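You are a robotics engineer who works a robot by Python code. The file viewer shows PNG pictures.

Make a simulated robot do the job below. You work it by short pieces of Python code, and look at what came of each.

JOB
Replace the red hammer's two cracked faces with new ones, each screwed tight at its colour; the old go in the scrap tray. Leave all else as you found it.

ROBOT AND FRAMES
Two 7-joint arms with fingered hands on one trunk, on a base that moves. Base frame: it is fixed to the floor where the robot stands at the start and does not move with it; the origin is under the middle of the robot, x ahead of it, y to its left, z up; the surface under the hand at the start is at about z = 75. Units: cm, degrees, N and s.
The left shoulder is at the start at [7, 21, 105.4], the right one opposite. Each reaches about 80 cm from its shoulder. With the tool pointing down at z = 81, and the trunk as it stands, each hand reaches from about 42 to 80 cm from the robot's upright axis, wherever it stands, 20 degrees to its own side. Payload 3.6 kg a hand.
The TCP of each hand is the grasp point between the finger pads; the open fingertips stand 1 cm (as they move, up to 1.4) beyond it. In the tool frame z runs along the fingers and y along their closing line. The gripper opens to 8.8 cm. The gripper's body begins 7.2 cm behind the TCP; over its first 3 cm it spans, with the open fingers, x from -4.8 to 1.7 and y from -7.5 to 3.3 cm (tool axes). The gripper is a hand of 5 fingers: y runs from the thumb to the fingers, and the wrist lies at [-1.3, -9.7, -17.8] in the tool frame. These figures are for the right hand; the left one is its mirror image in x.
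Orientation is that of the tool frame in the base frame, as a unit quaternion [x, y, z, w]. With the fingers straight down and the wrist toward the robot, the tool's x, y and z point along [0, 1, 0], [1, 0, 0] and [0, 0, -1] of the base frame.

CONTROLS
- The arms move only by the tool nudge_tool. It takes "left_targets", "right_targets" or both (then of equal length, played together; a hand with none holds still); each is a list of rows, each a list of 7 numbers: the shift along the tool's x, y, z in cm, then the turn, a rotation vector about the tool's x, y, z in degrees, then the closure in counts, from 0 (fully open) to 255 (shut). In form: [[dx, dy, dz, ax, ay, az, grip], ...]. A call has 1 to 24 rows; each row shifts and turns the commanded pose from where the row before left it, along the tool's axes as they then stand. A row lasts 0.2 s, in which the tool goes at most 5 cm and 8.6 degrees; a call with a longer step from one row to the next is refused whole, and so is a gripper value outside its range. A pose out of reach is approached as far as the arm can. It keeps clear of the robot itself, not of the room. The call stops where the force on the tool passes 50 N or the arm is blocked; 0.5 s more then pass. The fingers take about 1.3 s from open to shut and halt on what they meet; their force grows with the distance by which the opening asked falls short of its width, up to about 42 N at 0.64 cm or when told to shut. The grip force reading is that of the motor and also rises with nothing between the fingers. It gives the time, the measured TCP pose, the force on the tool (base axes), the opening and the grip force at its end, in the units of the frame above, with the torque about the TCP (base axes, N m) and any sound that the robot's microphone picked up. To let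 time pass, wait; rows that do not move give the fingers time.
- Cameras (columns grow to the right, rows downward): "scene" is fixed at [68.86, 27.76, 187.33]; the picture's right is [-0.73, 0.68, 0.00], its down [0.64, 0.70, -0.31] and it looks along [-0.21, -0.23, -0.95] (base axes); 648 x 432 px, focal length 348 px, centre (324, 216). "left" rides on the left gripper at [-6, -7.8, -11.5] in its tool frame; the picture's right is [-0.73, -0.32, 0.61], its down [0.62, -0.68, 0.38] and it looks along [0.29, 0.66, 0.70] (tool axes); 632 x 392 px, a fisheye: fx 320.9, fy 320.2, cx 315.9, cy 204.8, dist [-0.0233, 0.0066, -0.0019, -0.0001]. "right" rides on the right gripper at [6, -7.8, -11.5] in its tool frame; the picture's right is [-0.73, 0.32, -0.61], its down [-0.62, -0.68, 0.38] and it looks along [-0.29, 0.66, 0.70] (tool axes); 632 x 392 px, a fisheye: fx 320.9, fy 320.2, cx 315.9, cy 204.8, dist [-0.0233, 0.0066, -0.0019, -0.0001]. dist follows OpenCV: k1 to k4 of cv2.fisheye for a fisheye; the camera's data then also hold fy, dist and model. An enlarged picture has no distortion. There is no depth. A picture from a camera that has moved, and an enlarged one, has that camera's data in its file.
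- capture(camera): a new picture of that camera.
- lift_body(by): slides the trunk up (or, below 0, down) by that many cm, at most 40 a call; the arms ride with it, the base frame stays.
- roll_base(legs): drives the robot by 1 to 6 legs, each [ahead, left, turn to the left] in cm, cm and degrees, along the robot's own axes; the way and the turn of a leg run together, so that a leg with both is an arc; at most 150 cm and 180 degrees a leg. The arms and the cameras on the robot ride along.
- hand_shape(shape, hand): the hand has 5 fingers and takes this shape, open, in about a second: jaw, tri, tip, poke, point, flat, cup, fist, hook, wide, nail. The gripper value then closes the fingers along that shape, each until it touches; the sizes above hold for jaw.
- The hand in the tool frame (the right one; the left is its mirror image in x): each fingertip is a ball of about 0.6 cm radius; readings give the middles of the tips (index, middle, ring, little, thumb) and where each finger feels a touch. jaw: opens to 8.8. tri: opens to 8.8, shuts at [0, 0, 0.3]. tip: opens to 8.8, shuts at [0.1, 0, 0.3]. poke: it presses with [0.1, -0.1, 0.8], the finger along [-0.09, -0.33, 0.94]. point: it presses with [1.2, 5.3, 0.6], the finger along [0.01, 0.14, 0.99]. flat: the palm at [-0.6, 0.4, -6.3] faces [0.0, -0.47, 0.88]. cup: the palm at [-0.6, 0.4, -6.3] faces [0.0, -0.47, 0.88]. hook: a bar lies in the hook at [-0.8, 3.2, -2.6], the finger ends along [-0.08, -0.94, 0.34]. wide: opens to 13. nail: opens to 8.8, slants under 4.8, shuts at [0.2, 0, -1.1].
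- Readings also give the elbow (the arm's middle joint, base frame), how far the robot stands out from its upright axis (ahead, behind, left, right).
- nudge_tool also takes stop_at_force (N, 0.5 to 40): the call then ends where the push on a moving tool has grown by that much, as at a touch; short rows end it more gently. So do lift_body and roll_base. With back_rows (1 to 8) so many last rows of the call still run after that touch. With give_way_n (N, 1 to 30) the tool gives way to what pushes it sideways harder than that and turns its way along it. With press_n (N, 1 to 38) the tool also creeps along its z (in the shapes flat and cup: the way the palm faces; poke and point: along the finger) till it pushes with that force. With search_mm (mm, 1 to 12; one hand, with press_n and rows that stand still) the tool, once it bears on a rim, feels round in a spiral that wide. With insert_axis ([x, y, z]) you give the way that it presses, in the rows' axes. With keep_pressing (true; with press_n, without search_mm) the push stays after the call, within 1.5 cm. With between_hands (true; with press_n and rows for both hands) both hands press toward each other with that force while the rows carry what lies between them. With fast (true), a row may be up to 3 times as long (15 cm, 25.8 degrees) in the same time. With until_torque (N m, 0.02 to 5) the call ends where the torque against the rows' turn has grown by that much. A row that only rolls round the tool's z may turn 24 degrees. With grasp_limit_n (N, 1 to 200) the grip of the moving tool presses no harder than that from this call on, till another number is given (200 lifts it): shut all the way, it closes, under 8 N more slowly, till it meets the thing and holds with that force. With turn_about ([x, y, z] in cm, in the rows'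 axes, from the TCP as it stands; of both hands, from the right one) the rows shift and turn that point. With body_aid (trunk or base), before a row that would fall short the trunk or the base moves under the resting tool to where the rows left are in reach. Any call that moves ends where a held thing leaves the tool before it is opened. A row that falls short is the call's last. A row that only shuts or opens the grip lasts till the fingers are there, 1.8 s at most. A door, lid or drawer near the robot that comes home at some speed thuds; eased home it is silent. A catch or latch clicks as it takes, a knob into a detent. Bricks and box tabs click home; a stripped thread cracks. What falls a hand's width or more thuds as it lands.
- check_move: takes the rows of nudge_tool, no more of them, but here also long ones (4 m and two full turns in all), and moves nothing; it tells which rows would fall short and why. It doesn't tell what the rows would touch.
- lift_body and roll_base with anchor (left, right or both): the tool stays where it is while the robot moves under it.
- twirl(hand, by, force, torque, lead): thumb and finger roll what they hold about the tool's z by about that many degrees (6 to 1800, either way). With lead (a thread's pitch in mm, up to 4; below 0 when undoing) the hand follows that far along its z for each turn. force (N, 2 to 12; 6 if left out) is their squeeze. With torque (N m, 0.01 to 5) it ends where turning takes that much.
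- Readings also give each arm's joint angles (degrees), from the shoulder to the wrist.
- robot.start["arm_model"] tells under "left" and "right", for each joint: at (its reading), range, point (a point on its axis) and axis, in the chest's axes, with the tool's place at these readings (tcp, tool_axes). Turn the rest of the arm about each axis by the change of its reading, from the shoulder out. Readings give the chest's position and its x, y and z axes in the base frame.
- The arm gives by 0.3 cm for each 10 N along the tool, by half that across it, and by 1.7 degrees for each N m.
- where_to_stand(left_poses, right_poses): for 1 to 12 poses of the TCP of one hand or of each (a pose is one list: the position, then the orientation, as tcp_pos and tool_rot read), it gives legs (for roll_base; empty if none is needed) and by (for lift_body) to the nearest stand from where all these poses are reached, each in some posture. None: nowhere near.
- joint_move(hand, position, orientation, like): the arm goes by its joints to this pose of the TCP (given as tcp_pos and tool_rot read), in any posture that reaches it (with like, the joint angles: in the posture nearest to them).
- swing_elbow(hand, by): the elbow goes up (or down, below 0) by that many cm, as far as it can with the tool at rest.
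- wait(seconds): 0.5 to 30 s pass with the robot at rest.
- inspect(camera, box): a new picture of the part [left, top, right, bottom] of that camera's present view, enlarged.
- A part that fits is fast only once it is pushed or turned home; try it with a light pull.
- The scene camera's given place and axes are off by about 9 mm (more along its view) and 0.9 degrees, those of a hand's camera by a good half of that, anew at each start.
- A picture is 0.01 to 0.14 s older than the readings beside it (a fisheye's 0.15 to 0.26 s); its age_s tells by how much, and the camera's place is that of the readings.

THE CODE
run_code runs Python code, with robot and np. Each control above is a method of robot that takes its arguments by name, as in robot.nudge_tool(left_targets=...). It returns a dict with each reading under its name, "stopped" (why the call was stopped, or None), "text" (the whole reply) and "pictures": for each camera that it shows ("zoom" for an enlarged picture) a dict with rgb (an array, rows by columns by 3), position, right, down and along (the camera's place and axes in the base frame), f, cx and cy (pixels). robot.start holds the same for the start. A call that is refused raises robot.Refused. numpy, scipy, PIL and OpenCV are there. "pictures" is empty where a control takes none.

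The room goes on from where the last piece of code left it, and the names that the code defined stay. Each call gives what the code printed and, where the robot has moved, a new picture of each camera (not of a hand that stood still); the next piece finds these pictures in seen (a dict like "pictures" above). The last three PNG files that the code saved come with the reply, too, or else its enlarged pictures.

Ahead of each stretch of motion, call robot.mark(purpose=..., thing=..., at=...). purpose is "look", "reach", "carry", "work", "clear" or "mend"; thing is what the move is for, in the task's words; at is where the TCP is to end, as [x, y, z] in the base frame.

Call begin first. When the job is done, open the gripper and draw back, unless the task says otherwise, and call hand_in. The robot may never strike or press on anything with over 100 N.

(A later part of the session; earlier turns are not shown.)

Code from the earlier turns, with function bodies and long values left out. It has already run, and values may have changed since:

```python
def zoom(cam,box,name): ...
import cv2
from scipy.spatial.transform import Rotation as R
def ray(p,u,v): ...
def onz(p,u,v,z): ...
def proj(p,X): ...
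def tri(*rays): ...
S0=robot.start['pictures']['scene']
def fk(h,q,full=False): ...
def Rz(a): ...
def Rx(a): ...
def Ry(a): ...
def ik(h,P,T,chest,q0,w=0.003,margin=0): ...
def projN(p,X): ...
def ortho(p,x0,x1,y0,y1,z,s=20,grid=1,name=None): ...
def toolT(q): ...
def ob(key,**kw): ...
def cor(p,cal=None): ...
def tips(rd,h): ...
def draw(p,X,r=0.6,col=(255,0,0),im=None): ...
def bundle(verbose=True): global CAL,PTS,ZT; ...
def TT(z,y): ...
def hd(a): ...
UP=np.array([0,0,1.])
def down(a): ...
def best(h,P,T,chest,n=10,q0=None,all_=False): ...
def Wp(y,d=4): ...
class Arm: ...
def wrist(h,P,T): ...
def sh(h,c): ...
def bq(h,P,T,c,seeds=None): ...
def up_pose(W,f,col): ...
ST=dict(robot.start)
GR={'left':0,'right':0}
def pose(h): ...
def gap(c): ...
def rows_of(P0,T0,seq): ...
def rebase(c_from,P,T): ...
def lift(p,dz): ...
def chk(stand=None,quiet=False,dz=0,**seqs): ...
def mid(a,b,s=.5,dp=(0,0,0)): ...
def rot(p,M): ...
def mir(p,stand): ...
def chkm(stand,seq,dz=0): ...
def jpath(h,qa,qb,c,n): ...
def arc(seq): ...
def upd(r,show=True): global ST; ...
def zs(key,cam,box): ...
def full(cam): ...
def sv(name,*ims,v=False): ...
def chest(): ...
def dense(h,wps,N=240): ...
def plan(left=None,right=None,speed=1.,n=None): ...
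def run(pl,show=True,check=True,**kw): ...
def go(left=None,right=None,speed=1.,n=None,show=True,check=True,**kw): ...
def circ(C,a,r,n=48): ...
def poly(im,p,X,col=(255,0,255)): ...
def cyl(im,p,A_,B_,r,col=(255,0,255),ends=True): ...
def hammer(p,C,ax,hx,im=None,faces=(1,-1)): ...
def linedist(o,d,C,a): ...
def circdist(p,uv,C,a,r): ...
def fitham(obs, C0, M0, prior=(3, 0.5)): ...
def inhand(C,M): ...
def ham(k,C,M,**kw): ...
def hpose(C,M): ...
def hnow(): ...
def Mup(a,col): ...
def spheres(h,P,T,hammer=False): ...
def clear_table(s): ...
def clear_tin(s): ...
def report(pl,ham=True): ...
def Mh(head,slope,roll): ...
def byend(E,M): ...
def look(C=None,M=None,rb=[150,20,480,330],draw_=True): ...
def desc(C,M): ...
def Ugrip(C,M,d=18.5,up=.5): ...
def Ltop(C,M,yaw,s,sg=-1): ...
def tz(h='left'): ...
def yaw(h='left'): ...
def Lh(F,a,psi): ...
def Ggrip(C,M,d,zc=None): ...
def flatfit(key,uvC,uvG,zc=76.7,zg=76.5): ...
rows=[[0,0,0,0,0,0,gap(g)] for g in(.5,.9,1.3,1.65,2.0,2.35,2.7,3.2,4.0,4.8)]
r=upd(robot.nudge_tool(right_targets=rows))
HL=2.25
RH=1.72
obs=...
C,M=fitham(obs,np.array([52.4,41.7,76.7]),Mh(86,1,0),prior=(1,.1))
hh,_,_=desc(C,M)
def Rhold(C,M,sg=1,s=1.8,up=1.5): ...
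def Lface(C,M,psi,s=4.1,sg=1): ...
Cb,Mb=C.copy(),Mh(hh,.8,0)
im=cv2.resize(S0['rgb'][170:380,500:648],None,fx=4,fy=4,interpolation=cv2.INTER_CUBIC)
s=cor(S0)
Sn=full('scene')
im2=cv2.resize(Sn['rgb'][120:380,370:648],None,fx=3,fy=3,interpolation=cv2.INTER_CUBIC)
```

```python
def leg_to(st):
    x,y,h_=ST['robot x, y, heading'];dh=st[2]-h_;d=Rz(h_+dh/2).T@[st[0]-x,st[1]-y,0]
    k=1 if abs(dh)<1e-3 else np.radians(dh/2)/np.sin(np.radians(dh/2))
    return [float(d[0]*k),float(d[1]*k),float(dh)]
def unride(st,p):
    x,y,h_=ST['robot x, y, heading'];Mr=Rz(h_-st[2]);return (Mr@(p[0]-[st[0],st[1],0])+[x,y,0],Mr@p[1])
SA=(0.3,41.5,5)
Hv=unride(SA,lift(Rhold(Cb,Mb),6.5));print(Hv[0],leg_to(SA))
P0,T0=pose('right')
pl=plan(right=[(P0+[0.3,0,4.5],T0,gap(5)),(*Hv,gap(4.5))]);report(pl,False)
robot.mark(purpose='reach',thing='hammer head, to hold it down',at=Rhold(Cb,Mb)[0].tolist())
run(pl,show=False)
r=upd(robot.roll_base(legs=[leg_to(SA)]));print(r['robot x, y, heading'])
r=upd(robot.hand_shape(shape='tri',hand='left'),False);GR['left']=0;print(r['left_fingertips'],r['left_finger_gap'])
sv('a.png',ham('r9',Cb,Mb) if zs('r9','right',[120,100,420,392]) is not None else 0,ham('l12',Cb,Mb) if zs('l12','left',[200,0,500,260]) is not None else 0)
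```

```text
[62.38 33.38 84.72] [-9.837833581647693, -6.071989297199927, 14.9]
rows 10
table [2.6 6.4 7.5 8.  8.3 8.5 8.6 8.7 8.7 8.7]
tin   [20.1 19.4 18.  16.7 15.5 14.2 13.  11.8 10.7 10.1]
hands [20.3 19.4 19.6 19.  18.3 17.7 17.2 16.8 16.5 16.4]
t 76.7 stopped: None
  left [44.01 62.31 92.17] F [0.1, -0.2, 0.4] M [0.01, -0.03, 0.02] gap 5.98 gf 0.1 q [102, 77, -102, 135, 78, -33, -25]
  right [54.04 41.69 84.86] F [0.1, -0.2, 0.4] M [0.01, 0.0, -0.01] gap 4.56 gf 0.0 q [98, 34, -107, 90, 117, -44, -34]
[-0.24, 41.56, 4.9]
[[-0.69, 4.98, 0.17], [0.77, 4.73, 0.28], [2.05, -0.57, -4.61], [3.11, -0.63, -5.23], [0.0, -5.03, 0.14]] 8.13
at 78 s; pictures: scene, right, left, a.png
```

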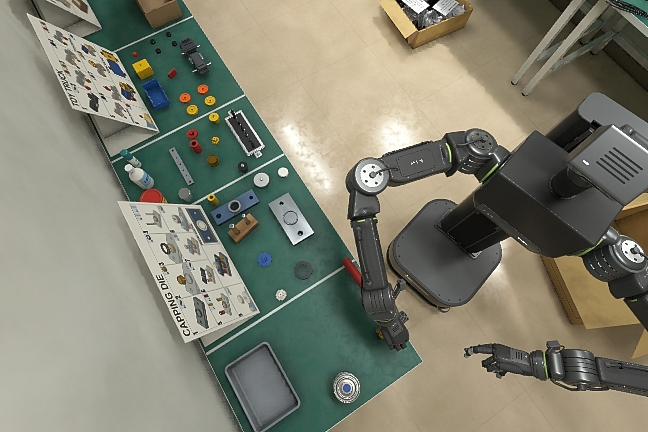

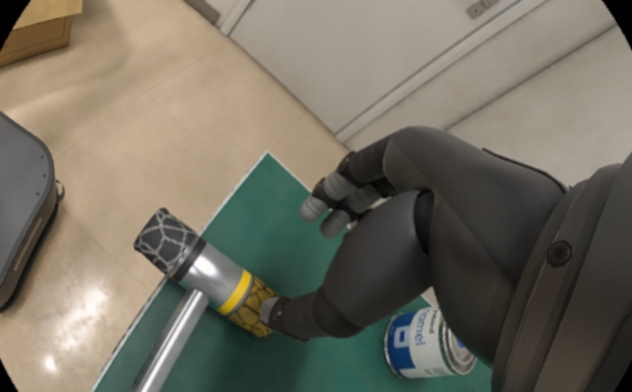

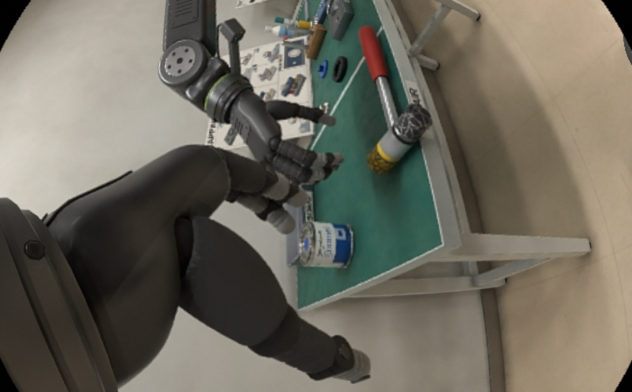

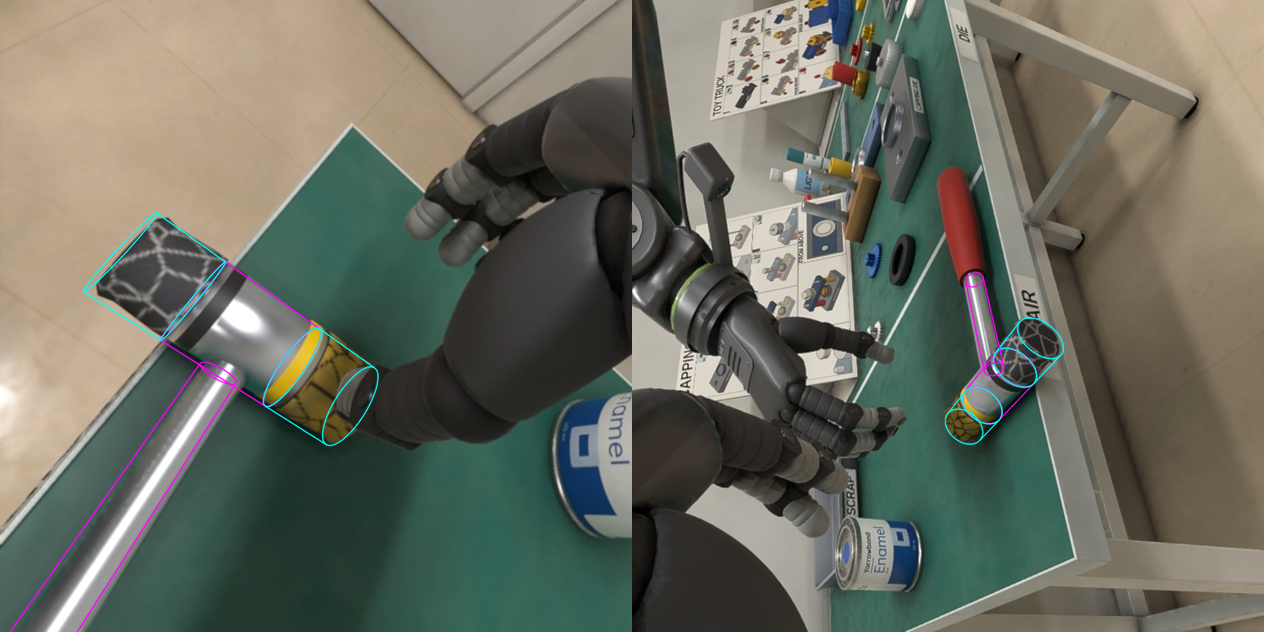

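```python
Rh=Rhold(Cb,Mb,up=2.35)
Lp=Lface(Cb,Mb,-55,8.0)
pl=plan(left=[(*lift(Lface(Cb,Mb,-65,11),3),gap(6.5)),(*Lp,gap(5.6))],right=[(*Rh,gap(2.0))])
report(pl,False)
robot.mark(purpose='reach',thing='hammer head and cracked black face',at=Lp[0].tolist())
r=run(pl,grasp_limit_n=200);print(r['right_fingertips'],r['left_fingertips'])
robot.mark(purpose='work',thing='hammer head, hold it down',at=Rh[0].tolist())
r=upd(robot.nudge_tool(right_targets=[[0,0,0,0,0,0,GR['right']]]*5,press_n=15,keep_pressing=True));print(r['right_fingertips'])
sv('a.png',zs('r9','right',[120,80,420,380]),zs('l12','left',[230,100,500,370]))
sv('b.png',ham('r9',Cb,Mb),ham('l12',Cb,Mb))
```

```text
rows 12
table [8.4 7.9 7.4 6.9 6.4 5.9 5.4 4.8 4.3 3.8 3.3 3.1]
tin   [12.6 12.5 12.4 12.2 12.  11.9 11.8 11.7 11.6 11.5 11.5 11.4]
hands [15.8 14.6 13.7 12.6 11.5 10.8 10.4 10.2 10.  10.5  9.5  8.3]
left hand would fall short: row 3, 4, 5, 6, 7, 8, 9 (row 3: joint 4 at its end (1 is at the shoulder); short by 1.3 cm and 4.0 degrees; another posture of the arm reaches the last pose; with body_aid the robot looks for a place from which the rows are in reach)
left fingertips at the last pose, as now bent (base frame): [[44.1, 39.1, 73.4], [44.2, 38.4, 74.6], [39.7, 42.7, 78.9], [39.0, 42.3, 79.8], [44.9, 46.9, 79.7]]
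right fingertips at the last pose, as now bent (base frame): [[53.9, 44.7, 78.9], [55.3, 44.5, 78.9], [56.7, 44.3, 79.2], [58.0, 44.4, 80.2], [53.7, 38.9, 79.0]]
Traceback (most recent call last):
  File "code65", line 6, in <module>
    r=run(pl,grasp_limit_n=200);print(r['right_fingertips'],r['left_fingertips'])
  File "code22", line 31, in run
    if 'every row is in reach' not in t:print(t);raise RuntimeError('not in reach')
                                                 ^^^^^^^^^^^^^^^^^^^^^^^^^^^^^^^^^^
RuntimeError: not in reach
at 78 s; pictures: scene
```

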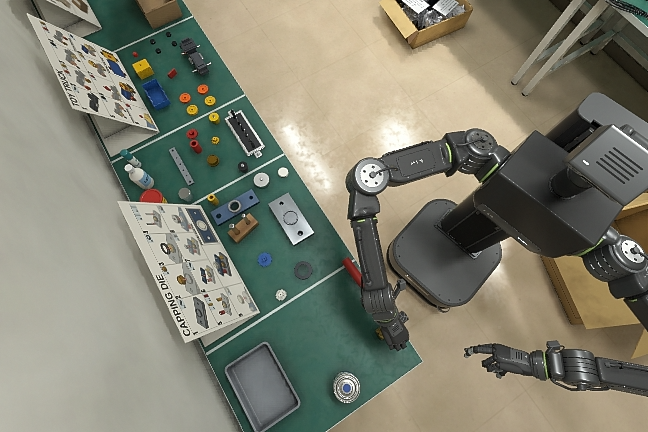

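```python
def okplan(pl):
    t=robot.check_move(**{h+'_targets':rows_of(*pose(h),s)[:24] for h,s in pl.items()})['text']
    return ' | '.join(l for l in t.split('\n') if 'fingertips' not in l)[:200]
PL,TL=pose('left')
for psi in (-55,-70):
  Lp=Lface(Cb,Mb,psi,8.0)
  for via,s in [([43.5,54,82],.35),([43,51,80],.5)]:
    pl=plan(left=[(np.array(via,float),mid((PL,TL),Lp,s)[1],gap(6.5)),(*Lp,gap(5.6))],right=[(*Rh,gap(2.0))])
    print(psi,via,okplan(pl),min(clear_table(spheres('left',*p[:2]))[0] for p in pl['left']))
```

```text
-55 [43.5, 54, 82] every row is in reach 5.5871231910316
-55 [43, 51, 80] every row is in reach 5.587123191031605
-70 [43.5, 54, 82] every row is in reach 5.5871231910316
-70 [43, 51, 80] every row is in reach 5.5871231910316
at 78 s; pictures: scene
```

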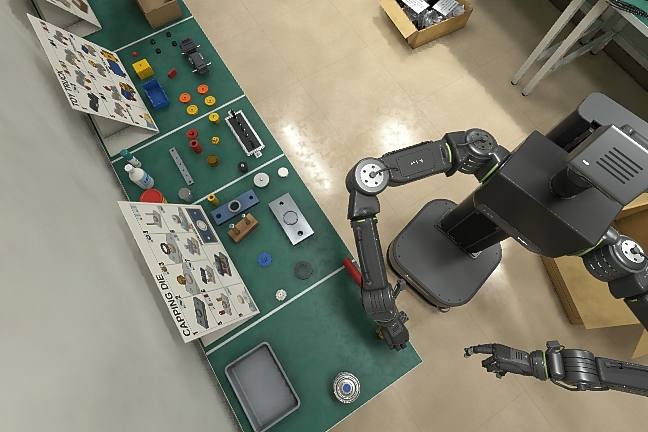

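```python
Lp=Lface(Cb,Mb,-50,8.0)
pl=plan(left=[(np.array([43,52,81.]),mid((PL,TL),Lp,.45)[1],gap(6.5)),(*Lp,gap(5.6))],right=[(*Rh,gap(2.0))])
robot.mark(purpose='reach',thing='hammer head and cracked black face',at=Lp[0].tolist())
r=run(pl,grasp_limit_n=200);print(r['right_fingertips'],r['left_fingertips'])
robot.mark(purpose='work',thing='hammer head, hold it down',at=Rh[0].tolist())
r=upd(robot.nudge_tool(right_targets=[[0,0,0,0,0,0,GR['right']]]*5,press_n=15,keep_pressing=True));print(r['right_fingertips'])
sv('a.png',zs('r9','right',[120,80,420,380]),zs('l12','left',[230,100,500,370]))
sv('b.png',ham('r9',Cb,Mb),ham('l12',Cb,Mb))
```

```text
t 81.5 stopped: None
   left joints allow a turn about the tool's z of [70.0, -210.0]
   right joints allow a turn about the tool's z of [10.0, -50.0]
  left [44.27 42.89 76.73] F [0.3, 1.1, 0.3] M [-0.03, 0.01, -0.01] gap 5.69 gf 0.0 q [69, 31, -116, 125, -22, -58, -26]
  right [54.03 41.87 79.13] F [-0.2, -0.9, -1.1] M [0.02, -0.03, 0.0] gap 2.01 gf 0.0 q [92, 33, -108, 88, 113, -40, -35]
[[0.52, 1.62, 0.26], [-0.9, 1.62, 0.22], [-2.23, 1.63, 0.05], [-3.58, 1.79, -0.99], [-0.07, -1.6, 0.21]] [[-0.72, 3.41, 0.29], [0.82, 3.39, 0.44], [2.05, -0.57, -4.61], [2.99, -0.74, -5.18], [0.0, -3.43, 0.33]]
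t 83.2 stopped: None
   left_mean force [0.09, -0.02, -0.24]
   right_mean force [-0.23, -0.34, 7.43]
   right_still pressing with 15
   right_touch [[0.51, 1.42, 0.57], [-0.85, 1.43, 0.54], [-2.26, 1.19, 0.16], None, [0.04, -1.7, 0.61]]
   right joints allow a turn about the tool's z of [10.0, -60.0]
  left [44.19 42.96 76.81] F [0.6, -0.1, 0.3] M [-0.01, 0.01, 0.01] gap 5.69 gf 0.0 q [69, 31, -116, 125, -22, -58, -26]
  right [53.97 41.85 78.06] F [-0.1, -1.9, 12.5] M [-0.01, 0.02, 0.02] gap 2.1 gf 0.0 q [90, 32, -108, 87, 113, -39, -36]
[[0.51, 1.72, 0.42], [-0.9, 1.73, 0.26], [-2.23, 1.63, 0.05], [-3.58, 1.79, -0.99], [-0.03, -1.96, 0.28]]
at 83 s; pictures: scene, right, left, a.png, b.png
```

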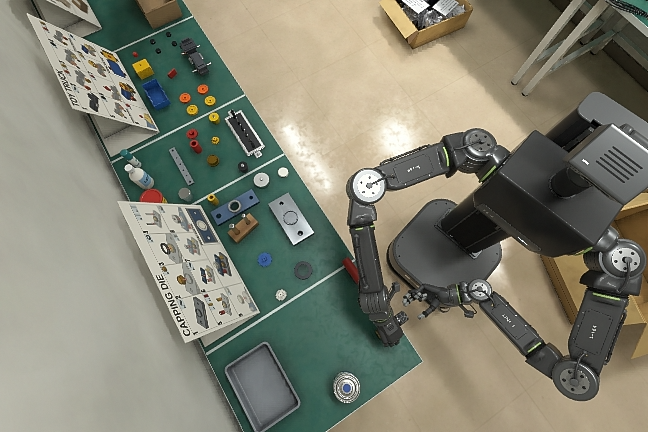

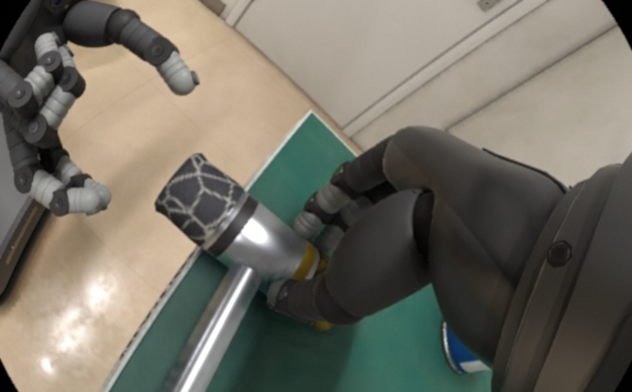

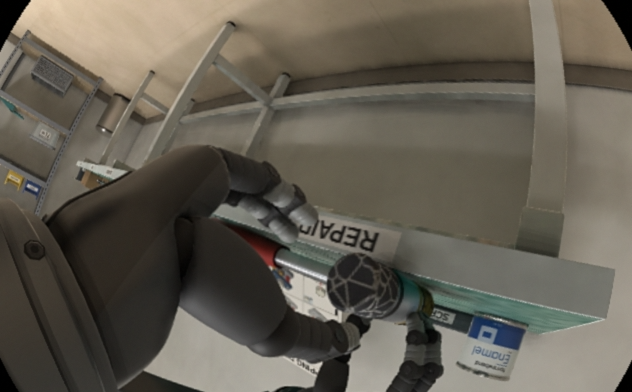

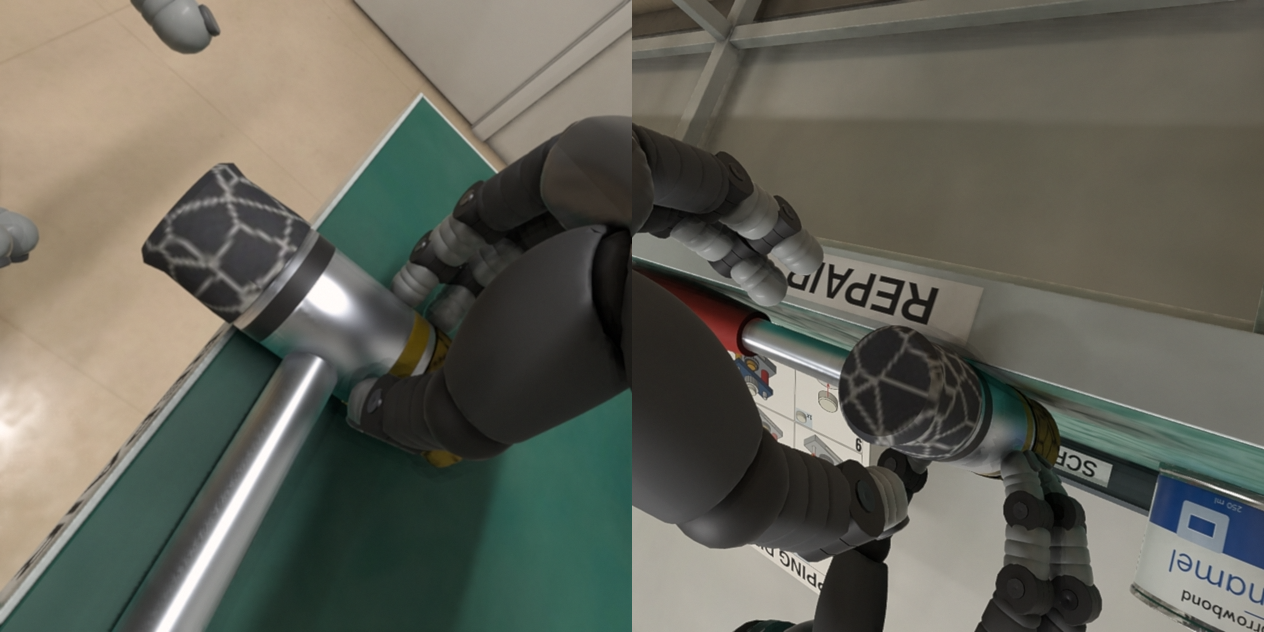

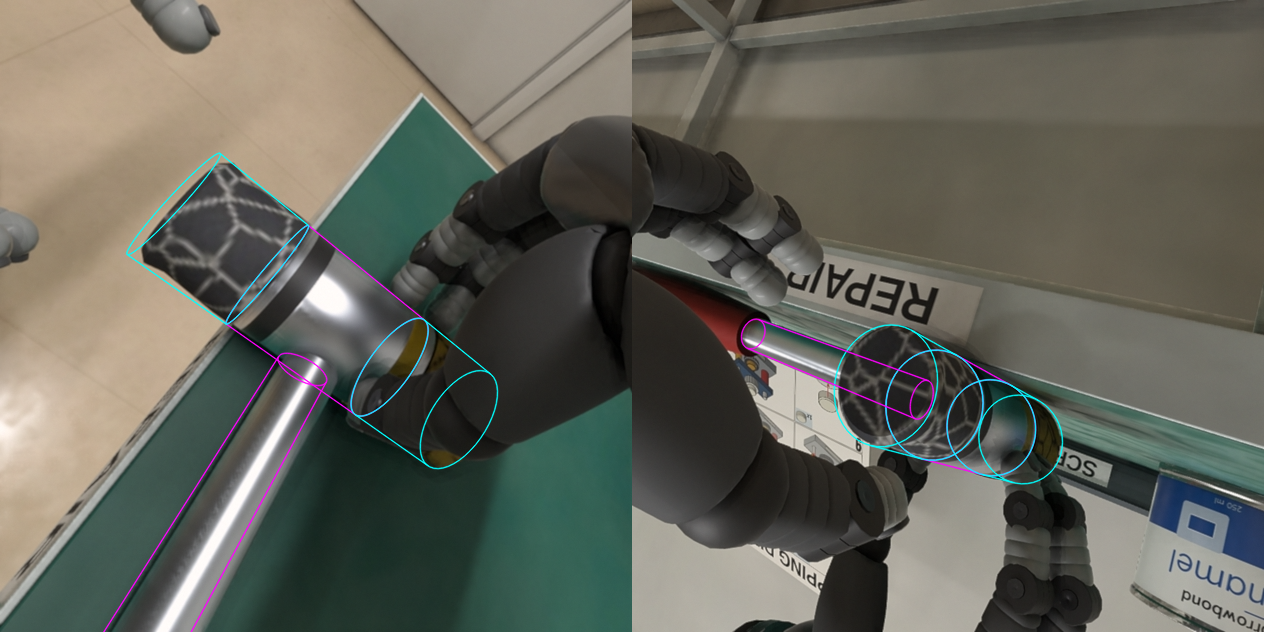

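```python
Lg=Lface(Cb,Mb,-50,4.05);P0,T0=pose('left')
seq=[(*mid((P0,T0),Lg,s),gap(g)) for s,g in((.2,5.4),(.55,5.0),(.85,4.6),(1,4.2),(1,3.4),(1,2.4),(1,1.5),(1,1.5))]
robot.mark(purpose='reach',thing='cracked black face',at=Lg[0].tolist())
r=run({'left':seq},grasp_limit_n=30);print(r['left_fingertips'],tz())
sv('a.png',zs('r9','right',[120,80,340,300]),zs('l12','left',[230,150,450,370]))
```

```text
t 86.3 stopped: None
   left_mean force [0.8, 2.27, 1.62]
   left_touch [[-0.55, 1.71, 0.36], [0.62, 1.57, 0.34], None, None, [0.04, -1.59, 0.15]]
   right_mean force [0.08, -2.27, 14.28]
   right_still pressing with 15
   right_touch [[0.49, 1.28, 0.47], [-0.87, 1.43, 0.57], [-2.25, 1.19, 0.21], None, [-0.03, -1.65, 0.59]]
   left joints allow a turn about the tool's z of [80.0, -210.0]
  left [48.39 42.26 76.85] F [0.6, 2.3, 2.4] M [0.04, 0.0, -0.02] gap 2.3 gf 29.7 q [71, 29, -114, 118, -17, -52, -26]
  right [54.08 41.69 77.91] F [-0.1, -2.1, 14.9] M [-0.07, -0.04, 0.02] gap 2.31 gf 6.0 q [90, 32, -108, 87, 113, -39, -36]
[[-0.81, 2.01, 0.27], [0.84, 1.83, 0.29], [2.13, -0.53, -5.22], [3.02, -0.56, -5.78], [0.06, -1.95, 0.18]] (0.04, array([ 0.3, -3.3,  0.3]))
at 86 s; pictures: scene, left, a.png
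```

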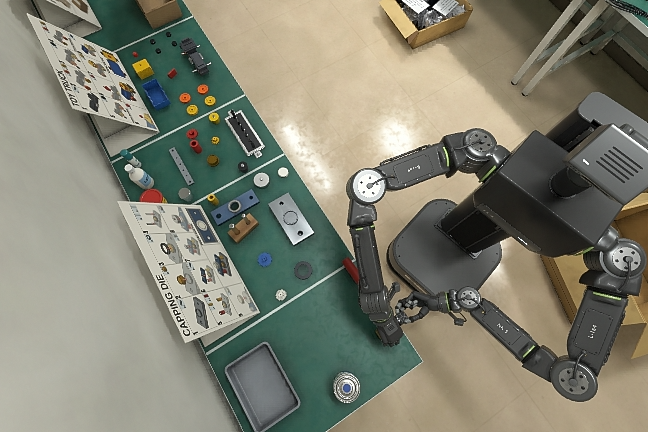

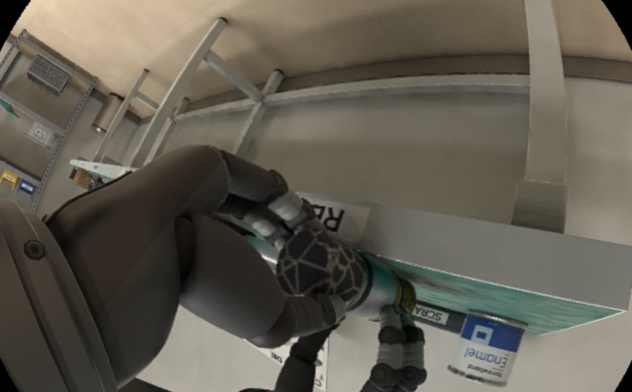

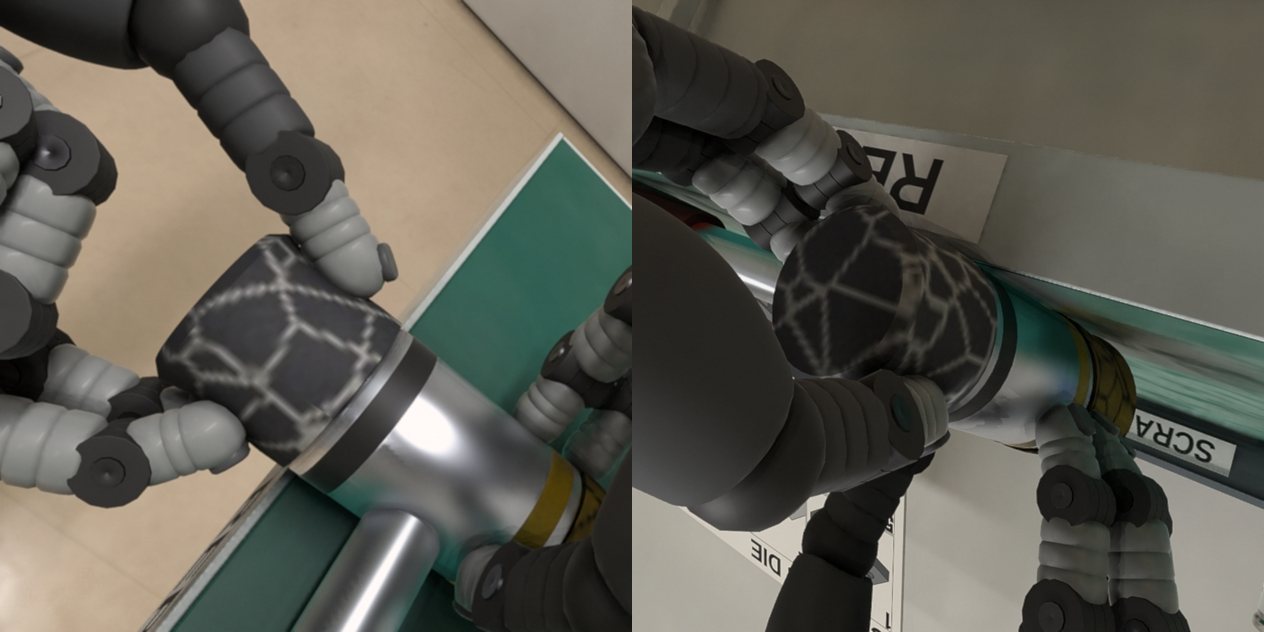

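```python
robot.mark(purpose='work',thing='cracked black face, unscrew',at=pose('left')[0].tolist())
g=GR['left']
def brief(r):
    print(r['stopped'],'tz',tz(),'touch',r.get('left_touch'),'tips',[r['left_fingertips'][i] for i in(0,1,4)],'gf',r['left_finger_force'],r['left_finger_gap'],'R',r['right_force'],r['right_tcp_pos'],[v for k,v in r.items() if 'sound' in k or 'hear' in k])
for i in range(2):
    r=upd(robot.nudge_tool(left_targets=[[0,0,0,0,0,-5,g]]*3,grasp_limit_n=36),False);brief(r)
    if r['stopped']:break
sv('a.png',zs('r9','right',[120,80,340,300]),zs('l12','left',[230,150,450,370]))
```

```text
None tz (0.217, array([-0.3, -2.7,  0.9])) touch [[-0.83, 1.58, 0.25], [0.29, 1.66, 0.48], None, None, [0.32, -1.52, 0.22]] tips [[-0.88, 1.77, 0.29], [0.35, 1.94, 0.29], [0.52, -1.89, 0.14]] gf 35.6 2.09 R [-1.2, -1.7, 14.5] [54.1, 41.68, 77.9] []
None tz (-0.114, array([15.8, -4.1,  1.8])) touch [[-0.65, 1.76, 0.26], [0.75, 0.93, 0.53], None, None, [0.28, -1.41, 0.15]] tips [[-0.65, 2.03, 0.23], [1.04, 1.24, 0.03], [0.43, -1.58, 0.12]] gf 32.8 2.07 R [0.4, -0.8, 16.3] [54.06, 41.67, 77.89] []
at 89 s; pictures: scene, left, a.png
```

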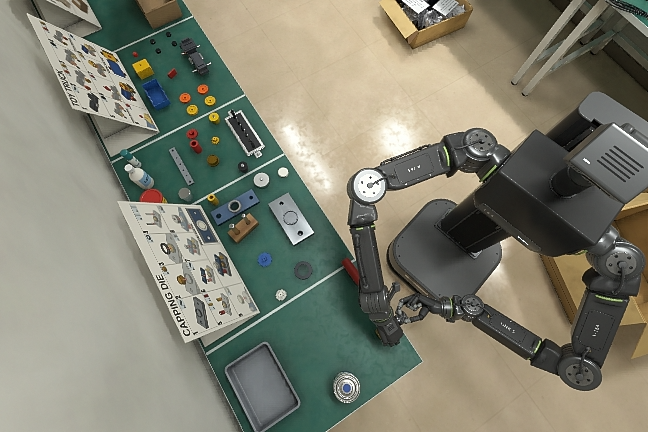

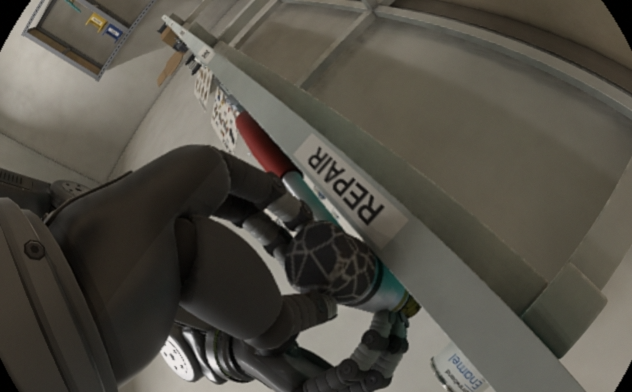

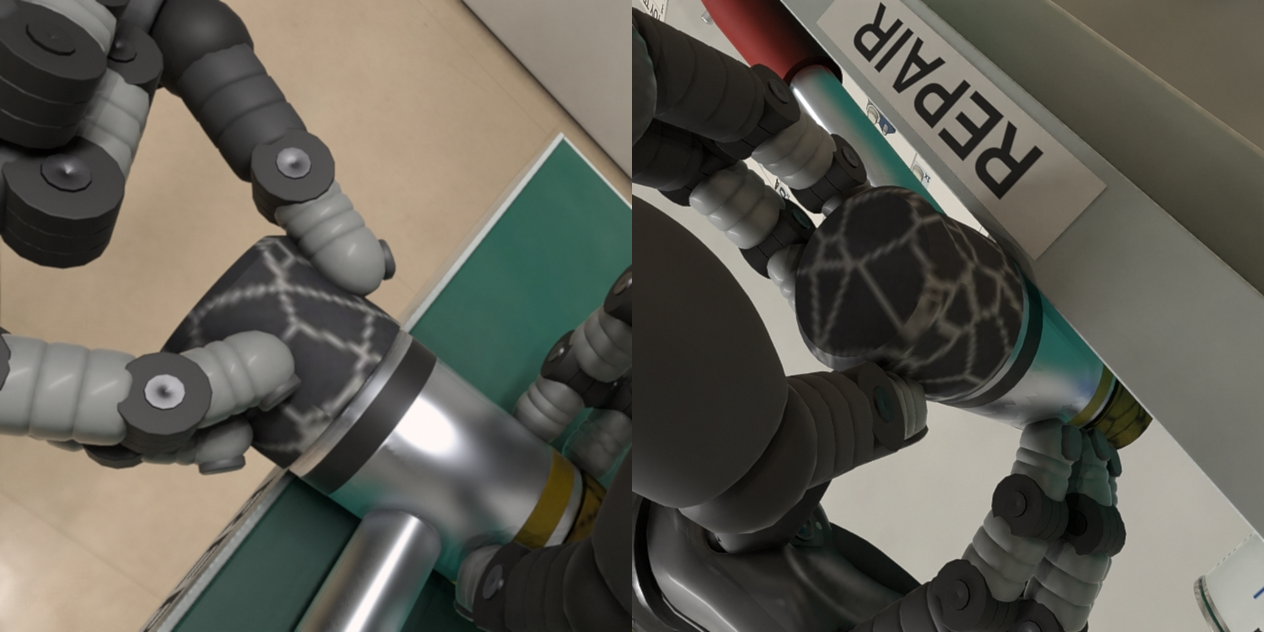

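```python
P,T=pose('left');print(P,Lg[0],T.T@(P-Lg[0]),np.degrees(R.from_matrix(Lface(Cb,Mb,-80)[1].T@T).as_rotvec()),ST['left_joint angles'],ST['left_ft_torque'],ST['left_force'],ST['chest position'])
print(r['text'])
sv('b.png',ham('r9',Cb,Mb),ham('l12',Cb,Mb))
```

```text
[48.38 42.12 77.32] [48.3  42.32 76.72] [0.62 0.08 0.11] [-0.21  0.53  0.03] [52.7, 36.0, -98.3, 112.8, -50.2, -36.1, 7.6] [-0.12, -0.04, -0.06] [1.8, 1.1, 16.3] [0.0, 41.79, 105.41]
time: 88.8
left_tcp_pos: [48.38, 42.12, 77.32]
left_tool_rot: [0.696, -0.107, 0.71, -0.016]
left_force: [1.8, 1.1, 16.3]
left_ft_torque: [-0.12, -0.04, -0.06]
left_finger_gap: 2.07
left_finger_force: 32.8
left_shape: tri
left_fingertips: [[-0.65, 2.03, 0.23], [1.04, 1.24, 0.03], [2.12, -0.43, -5.47], [3.08, -0.58, -5.86], [0.43, -1.58, 0.12]]
left_touch: [[-0.65, 1.76, 0.26], [0.75, 0.93, 0.53], -, -, [0.28, -1.41, 0.15]]
left_joint angles: [52.7, 36.0, -98.3, 112.8, -50.2, -36.1, 7.6]
left_elbow: [24.85, 80.53, 89.13]
right_tcp_pos: [54.06, 41.67, 77.89]
right_tool_rot: [0.063, 0.998, 0.003, 0.004]
right_force: [0.4, -0.8, 16.3]
right_still pressing with: 15
right_ft_torque: [-0.05, -0.06, 0.03]
right_finger_gap: 2.31
right_finger_force: 5.1
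right_shape: jaw
right_fingertips: [[0.46, 1.73, 0.32], [-0.9, 1.73, 0.26], [-2.31, 1.67, 0.07], [-3.63, 1.26, -1.03], [-0.03, -1.96, 0.28]]
right_touch: [[0.52, 1.29, 0.48], [-0.85, 1.32, 0.51], [-2.25, 1.32, 0.22], -, [-0.01, -1.77, 0.45]]
right_joint angles: [89.8, 32.3, -107.7, 86.9, 112.8, -39.3, -36.7]
right_elbow: [37.18, 9.47, 104.43]
left joints allow a turn about the tool's z of: [110.0, -180.0]
trunk travel left (down, up): [-59.1, 34.9]
robot x, y, heading: [-0.24, 41.56, 4.8]
stands out: [59.2, 26.7, 43.1, 42.5]
chest position: [0.0, 41.79, 105.41]
chest axes: [[0.9967, 0.081, 0.0007], [-0.081, 0.9967, -0.0003], [-0.0007, 0.0002, 1.0]]
at 89 s; pictures: b.png
```

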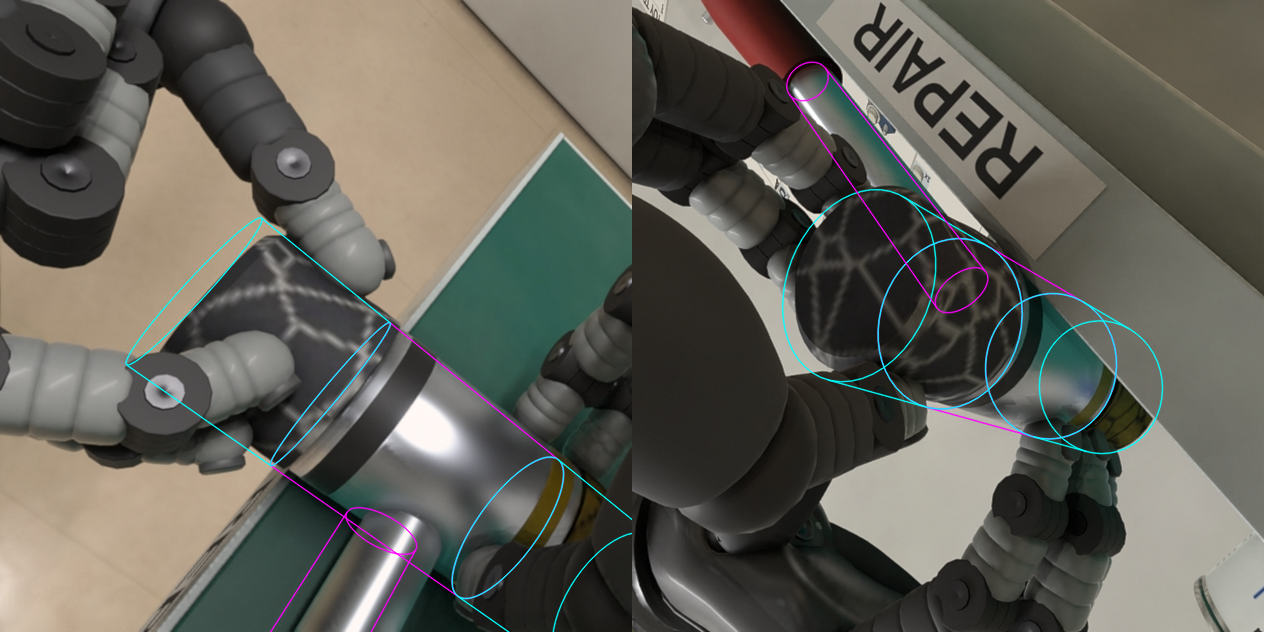

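```python
def Lwrap(C,M,phi,s=3.6,depth=4.0,yo=.3,sg=1):
    ax=sg*M[:,1];hx=M[:,0]*[1,1,0];hx/=np.linalg.norm(hx)
    z=-np.cos(np.radians(phi))*hx-np.sin(np.radians(phi))*UP;z=z-ax*(z@ax);z/=np.linalg.norm(z)
    T=np.stack([ax,np.cross(z,ax),z],1);return C+ax*s-T@[0,yo,-depth],T
C2=Cb+Mb[:,1]*.8
def Rhandle(C,M,d=14.5,up=1.2):
    a=np.degrees(np.arctan2(M[1,0],M[0,0]));P=C-hd(a)*d;P[2]=76.45+up;return P,down(a-90)
c=chest()
for phi in(70,55,40,25,10,-5):
    w=Lwrap(C2,Mb,phi);print(phi,w[0],bq('left',*w,c,[ST['left_joint angles'],[70,50,-80,110,100,-40,120],[70,50,-80,110,-80,40,-60]]))
back=Lface(C2,Mb,-80,8)
for hi in(55,40):
    pre=Lwrap(C2,Mb,hi,depth=-3.5)
    seq=[back,(mid(back,pre,.5)[0]+[-2,2,0],mid(back,pre,.5)[1]),pre,Lwrap(C2,Mb,hi),Lwrap(C2,Mb,hi-20),Lwrap(C2,Mb,hi-40),Lwrap(C2,Mb,hi-60)]
    Rq=[lift(pose('right'),4),lift(mid(pose('right'),Rhandle(C2,Mb)),5),lift(Rhandle(C2,Mb),4)]+[Rhandle(C2,Mb)]*4
    print(hi,chk(None,True,left=seq,right=Rq))
```

```text
70 [47.75 40.72 73.06] [(10, [100, -7, -127, 79, -78, 71, -23], [35.0, 60.0, 109.0]), (10, [100, -7, -128, 79, 103, -71, 157], [35.0, 60.0, 109.0]), (10, [100, -7, -127, 79, -78, 71, -23], [35.0, 60.0, 109.0])]
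55 [47.64 39.84 73.62] [(19, [97, 4, -121, 84, -80, 62, -26], [36.0, 66.0, 108.0]), (19, [97, 4, -121, 84, -80, 62, -26], [36.0, 66.0, 107.0]), (18, [97, 4, -121, 84, 100, -62, 154], [36.0, 66.0, 108.0])]
40 [47.55 39.13 74.38] [(26, [91, 13, -114, 88, -80, 55, -32], [35.0, 71.0, 105.0]), (26, [91, 14, -114, 88, -81, 55, -32], [35.0, 71.0, 105.0]), (24, [91, 14, -114, 88, 99, -55, 148], [35.0, 71.0, 105.0])]
25 [47.49 38.64 75.3 ] [(32, [83, 21, -105, 89, -77, 49, -42], [33.0, 74.0, 101.0]), (32, [83, 22, -105, 89, 102, -49, 138], [33.0, 74.0, 101.0]), (32, [83, 21, -106, 89, -77, 49, -42], [33.0, 74.0, 101.0])]
10 [47.46 38.4  76.32] [(36, [74, 27, -98, 88, -68, 45, -57], [31.0, 77.0, 97.0]), (35, [72, 27, -95, 88, 110, -46, 123], [31.0, 77.0, 96.0])]
-5 [47.46 38.43 77.37] [(37, [65, 29, -90, 84, -53, 44, -76], [29.0, 78.0, 93.0]), (33, [60, 29, -83, 84, 120, -48, 107], [29.0, 78.0, 92.0]), (5, [97, 14, -142, 84, -152, -36, 50], [35.0, 72.0, 107.0])]
55 every row is in reach
40 every row is in reach
at 89 s; pictures: scene
```

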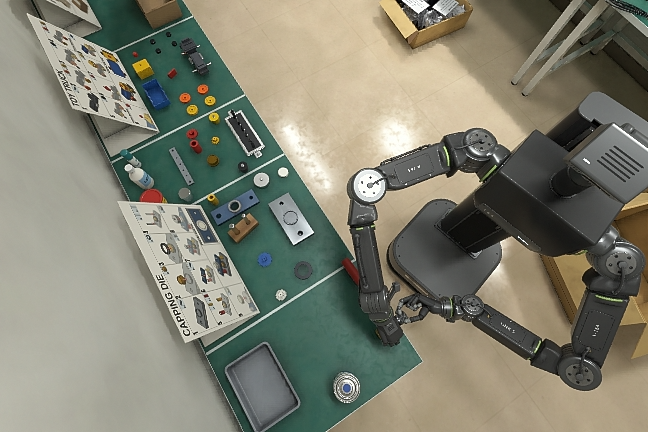

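```python
robot.mark(purpose='mend',thing='red hammer, more overhang for a wrap grasp',at=(pose('left')[0]+Mb[:,1]*.8).tolist())
r=upd(robot.nudge_tool(left_targets=[[0,0,0,0,0,0,gap(4.0)]]*2,grasp_limit_n=12),False);GR['left']=gap(4.0)
Rq=Rhandle(C2,Mb)
pl=plan(right=[(*lift(pose('right'),3.5),gap(2.0)),(*lift(mid(pose('right'),Rq),3.5),gap(1.8)),(*lift(Rq,1.6),gap(1.3))])
n=len(pl['right']);P0,T0=pose('left');print(n,P0)
pl['left']=[(P0+Mb[:,1]*.85*np.clip((i-5)/4,0,1),T0,gap(2.0) if i>0 else gap(3.2)) for i in range(n)]
report(pl,False)
r=run(pl);print(r['left_fingertips'])
sv('a.png',zs('r9','right',[0,0,330,330]),zs('l12','left',[230,150,450,370]))
sv('b.png',ham('r9',C2,Mb),ham('l12',C2,Mb));zs('s6','scene',[365,302,425,342]);sv('c.png',ham('s6',C2,Mb))
```

```text
13 [48.26 41.98 77.59]
rows 13
table [2.6 2.6 2.6 2.6 2.6 2.6 2.8 2.9 3.1 3.2 3.2 3.2 3.2]
tin   [11.6 12.1 12.6 13.4 14.5 15.7 16.8 17.8 18.9 19.8 20.8 21.9 22.3]
hands [4.4 4.7 4.8 4.9 5.3 5.8 6.8 7.7 8.3 8.9 9.4 8.9 8.7]
t 93.0 stopped: stopped in row 4 (right hand): the held thing left the tool; the commanded pose is now the measured one
   left_touch [[-0.3, 0.84, 0.8], [0.42, 1.45, 0.47], None, None, None]
   left joints allow a turn about the tool's z of [110.0, -180.0]
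   right joints allow a turn about the tool's z of [10.0, -60.0]
   stopped in row 4 (right hand) the held thing left the tool; the commanded pose is now the measured one
  left [47.98 42.14 77.19] F [-8.1, 0.7, 2.2] M [-0.05, 0.04, -0.07] gap 2.35 gf 7.2 q [53, 36, -99, 114, -50, -36, 6]
  right [53.76 41.   80.15] F [0.5, 0.3, 0.0] M [-0.04, 0.02, 0.01] gap 1.86 gf 0.1 q [96, 35, -111, 93, 109, -37, -25]
STOPPED stopped in row 4 (right hand): the held thing left the tool; the commanded pose is now the measured one
[[-0.7, 0.91, 0.13], [0.67, 1.11, 0.11], [2.11, -0.65, -4.84], [3.02, -0.66, -5.42], [0.0, -1.6, 0.04]]
at 94 s; pictures: scene, right, left, a.png, b.png, c.png
```

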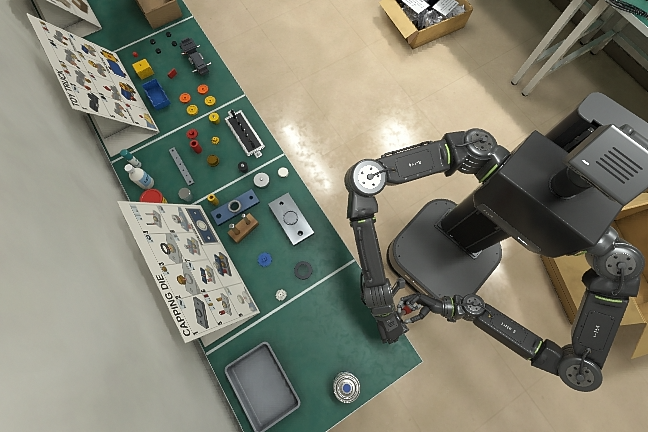

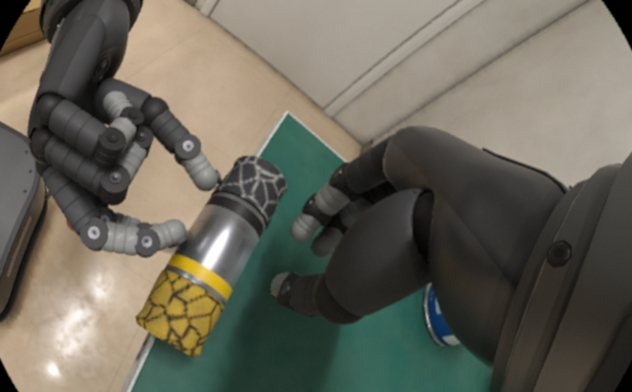

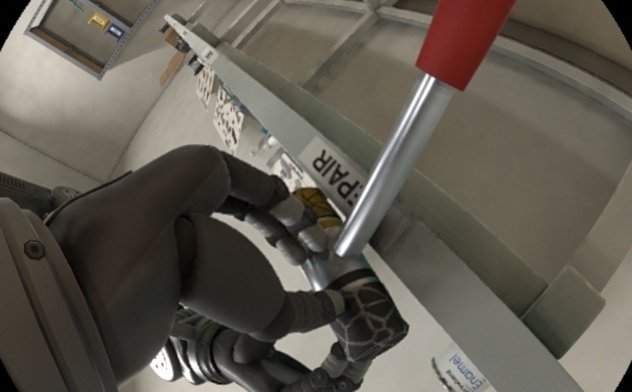

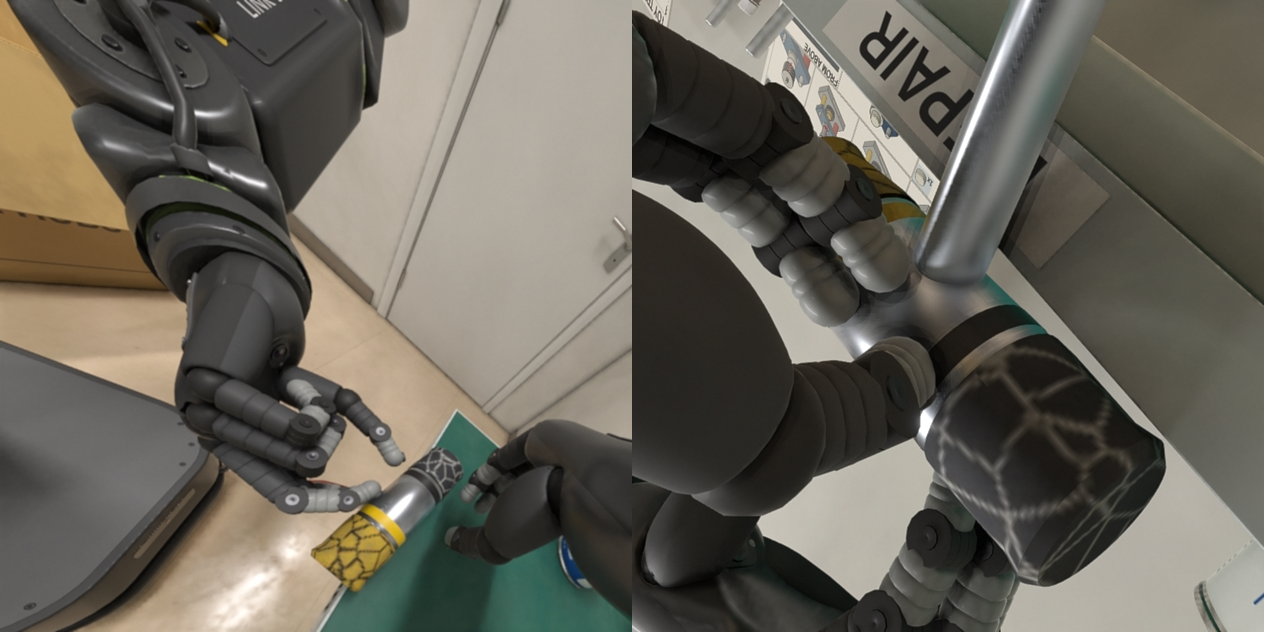

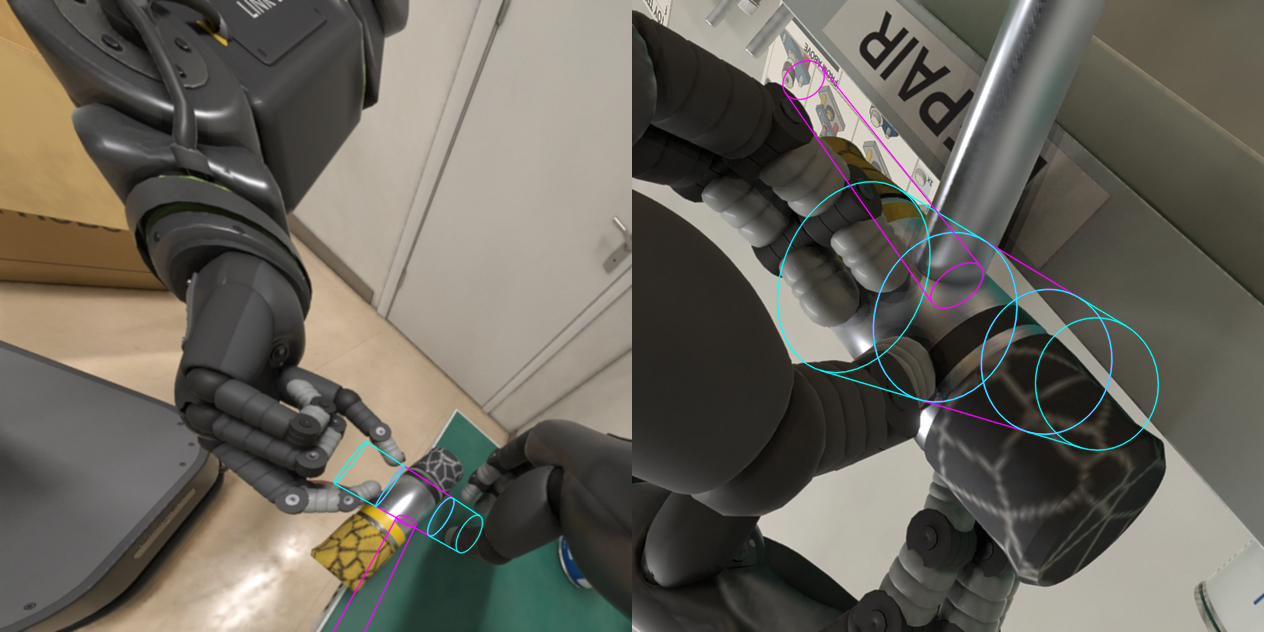

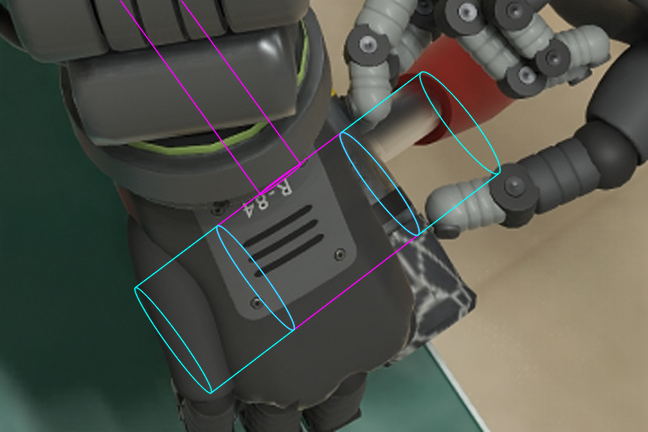

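```python
sv('a.png',zs('r9','right',[110,130,340,370]),zs('l12','left',[270,170,450,380]))
sv('b.png',zs('l13','left',[300,0,560,270]),zs('s6','scene',[372,285,444,357]))
P,T=pose('left');print(P,T,tips(ST,'left'),[P+T@np.array(t) for t in r['left_touch'] if t],ST['left_ft_torque'],GR)
print(pose('right'),tips(ST,'right'))
```

```text
[47.98 42.14 77.19] [[-0.03 -0.13  0.99]
 [-0.17 -0.98 -0.13]
 [ 0.98 -0.18  0.  ]] [[48.01 41.36 76.34]
 [47.92 40.93 77.65]
 [43.21 43.06 79.36]
 [42.61 42.99 80.26]
 [48.23 43.7  77.47]] [array([48.67, 41.27, 76.75]), array([48.24, 40.59, 77.35])] [-0.05, 0.04, -0.07] {'left': 197, 'right': 217}
(array([53.76, 41.  , 80.15]), array([[-0.97,  0.23,  0.  ],
       [ 0.23,  0.97, -0.  ],
       [-0.  , -0.  , -1.  ]])) [[53.63 42.56 79.81]
 [55.04 42.41 79.91]
 [56.32 42.05 80.17]
 [57.66 41.96 81.23]
 [53.39 39.38 79.86]]
at 94 s; pictures: a.png, b.png
```

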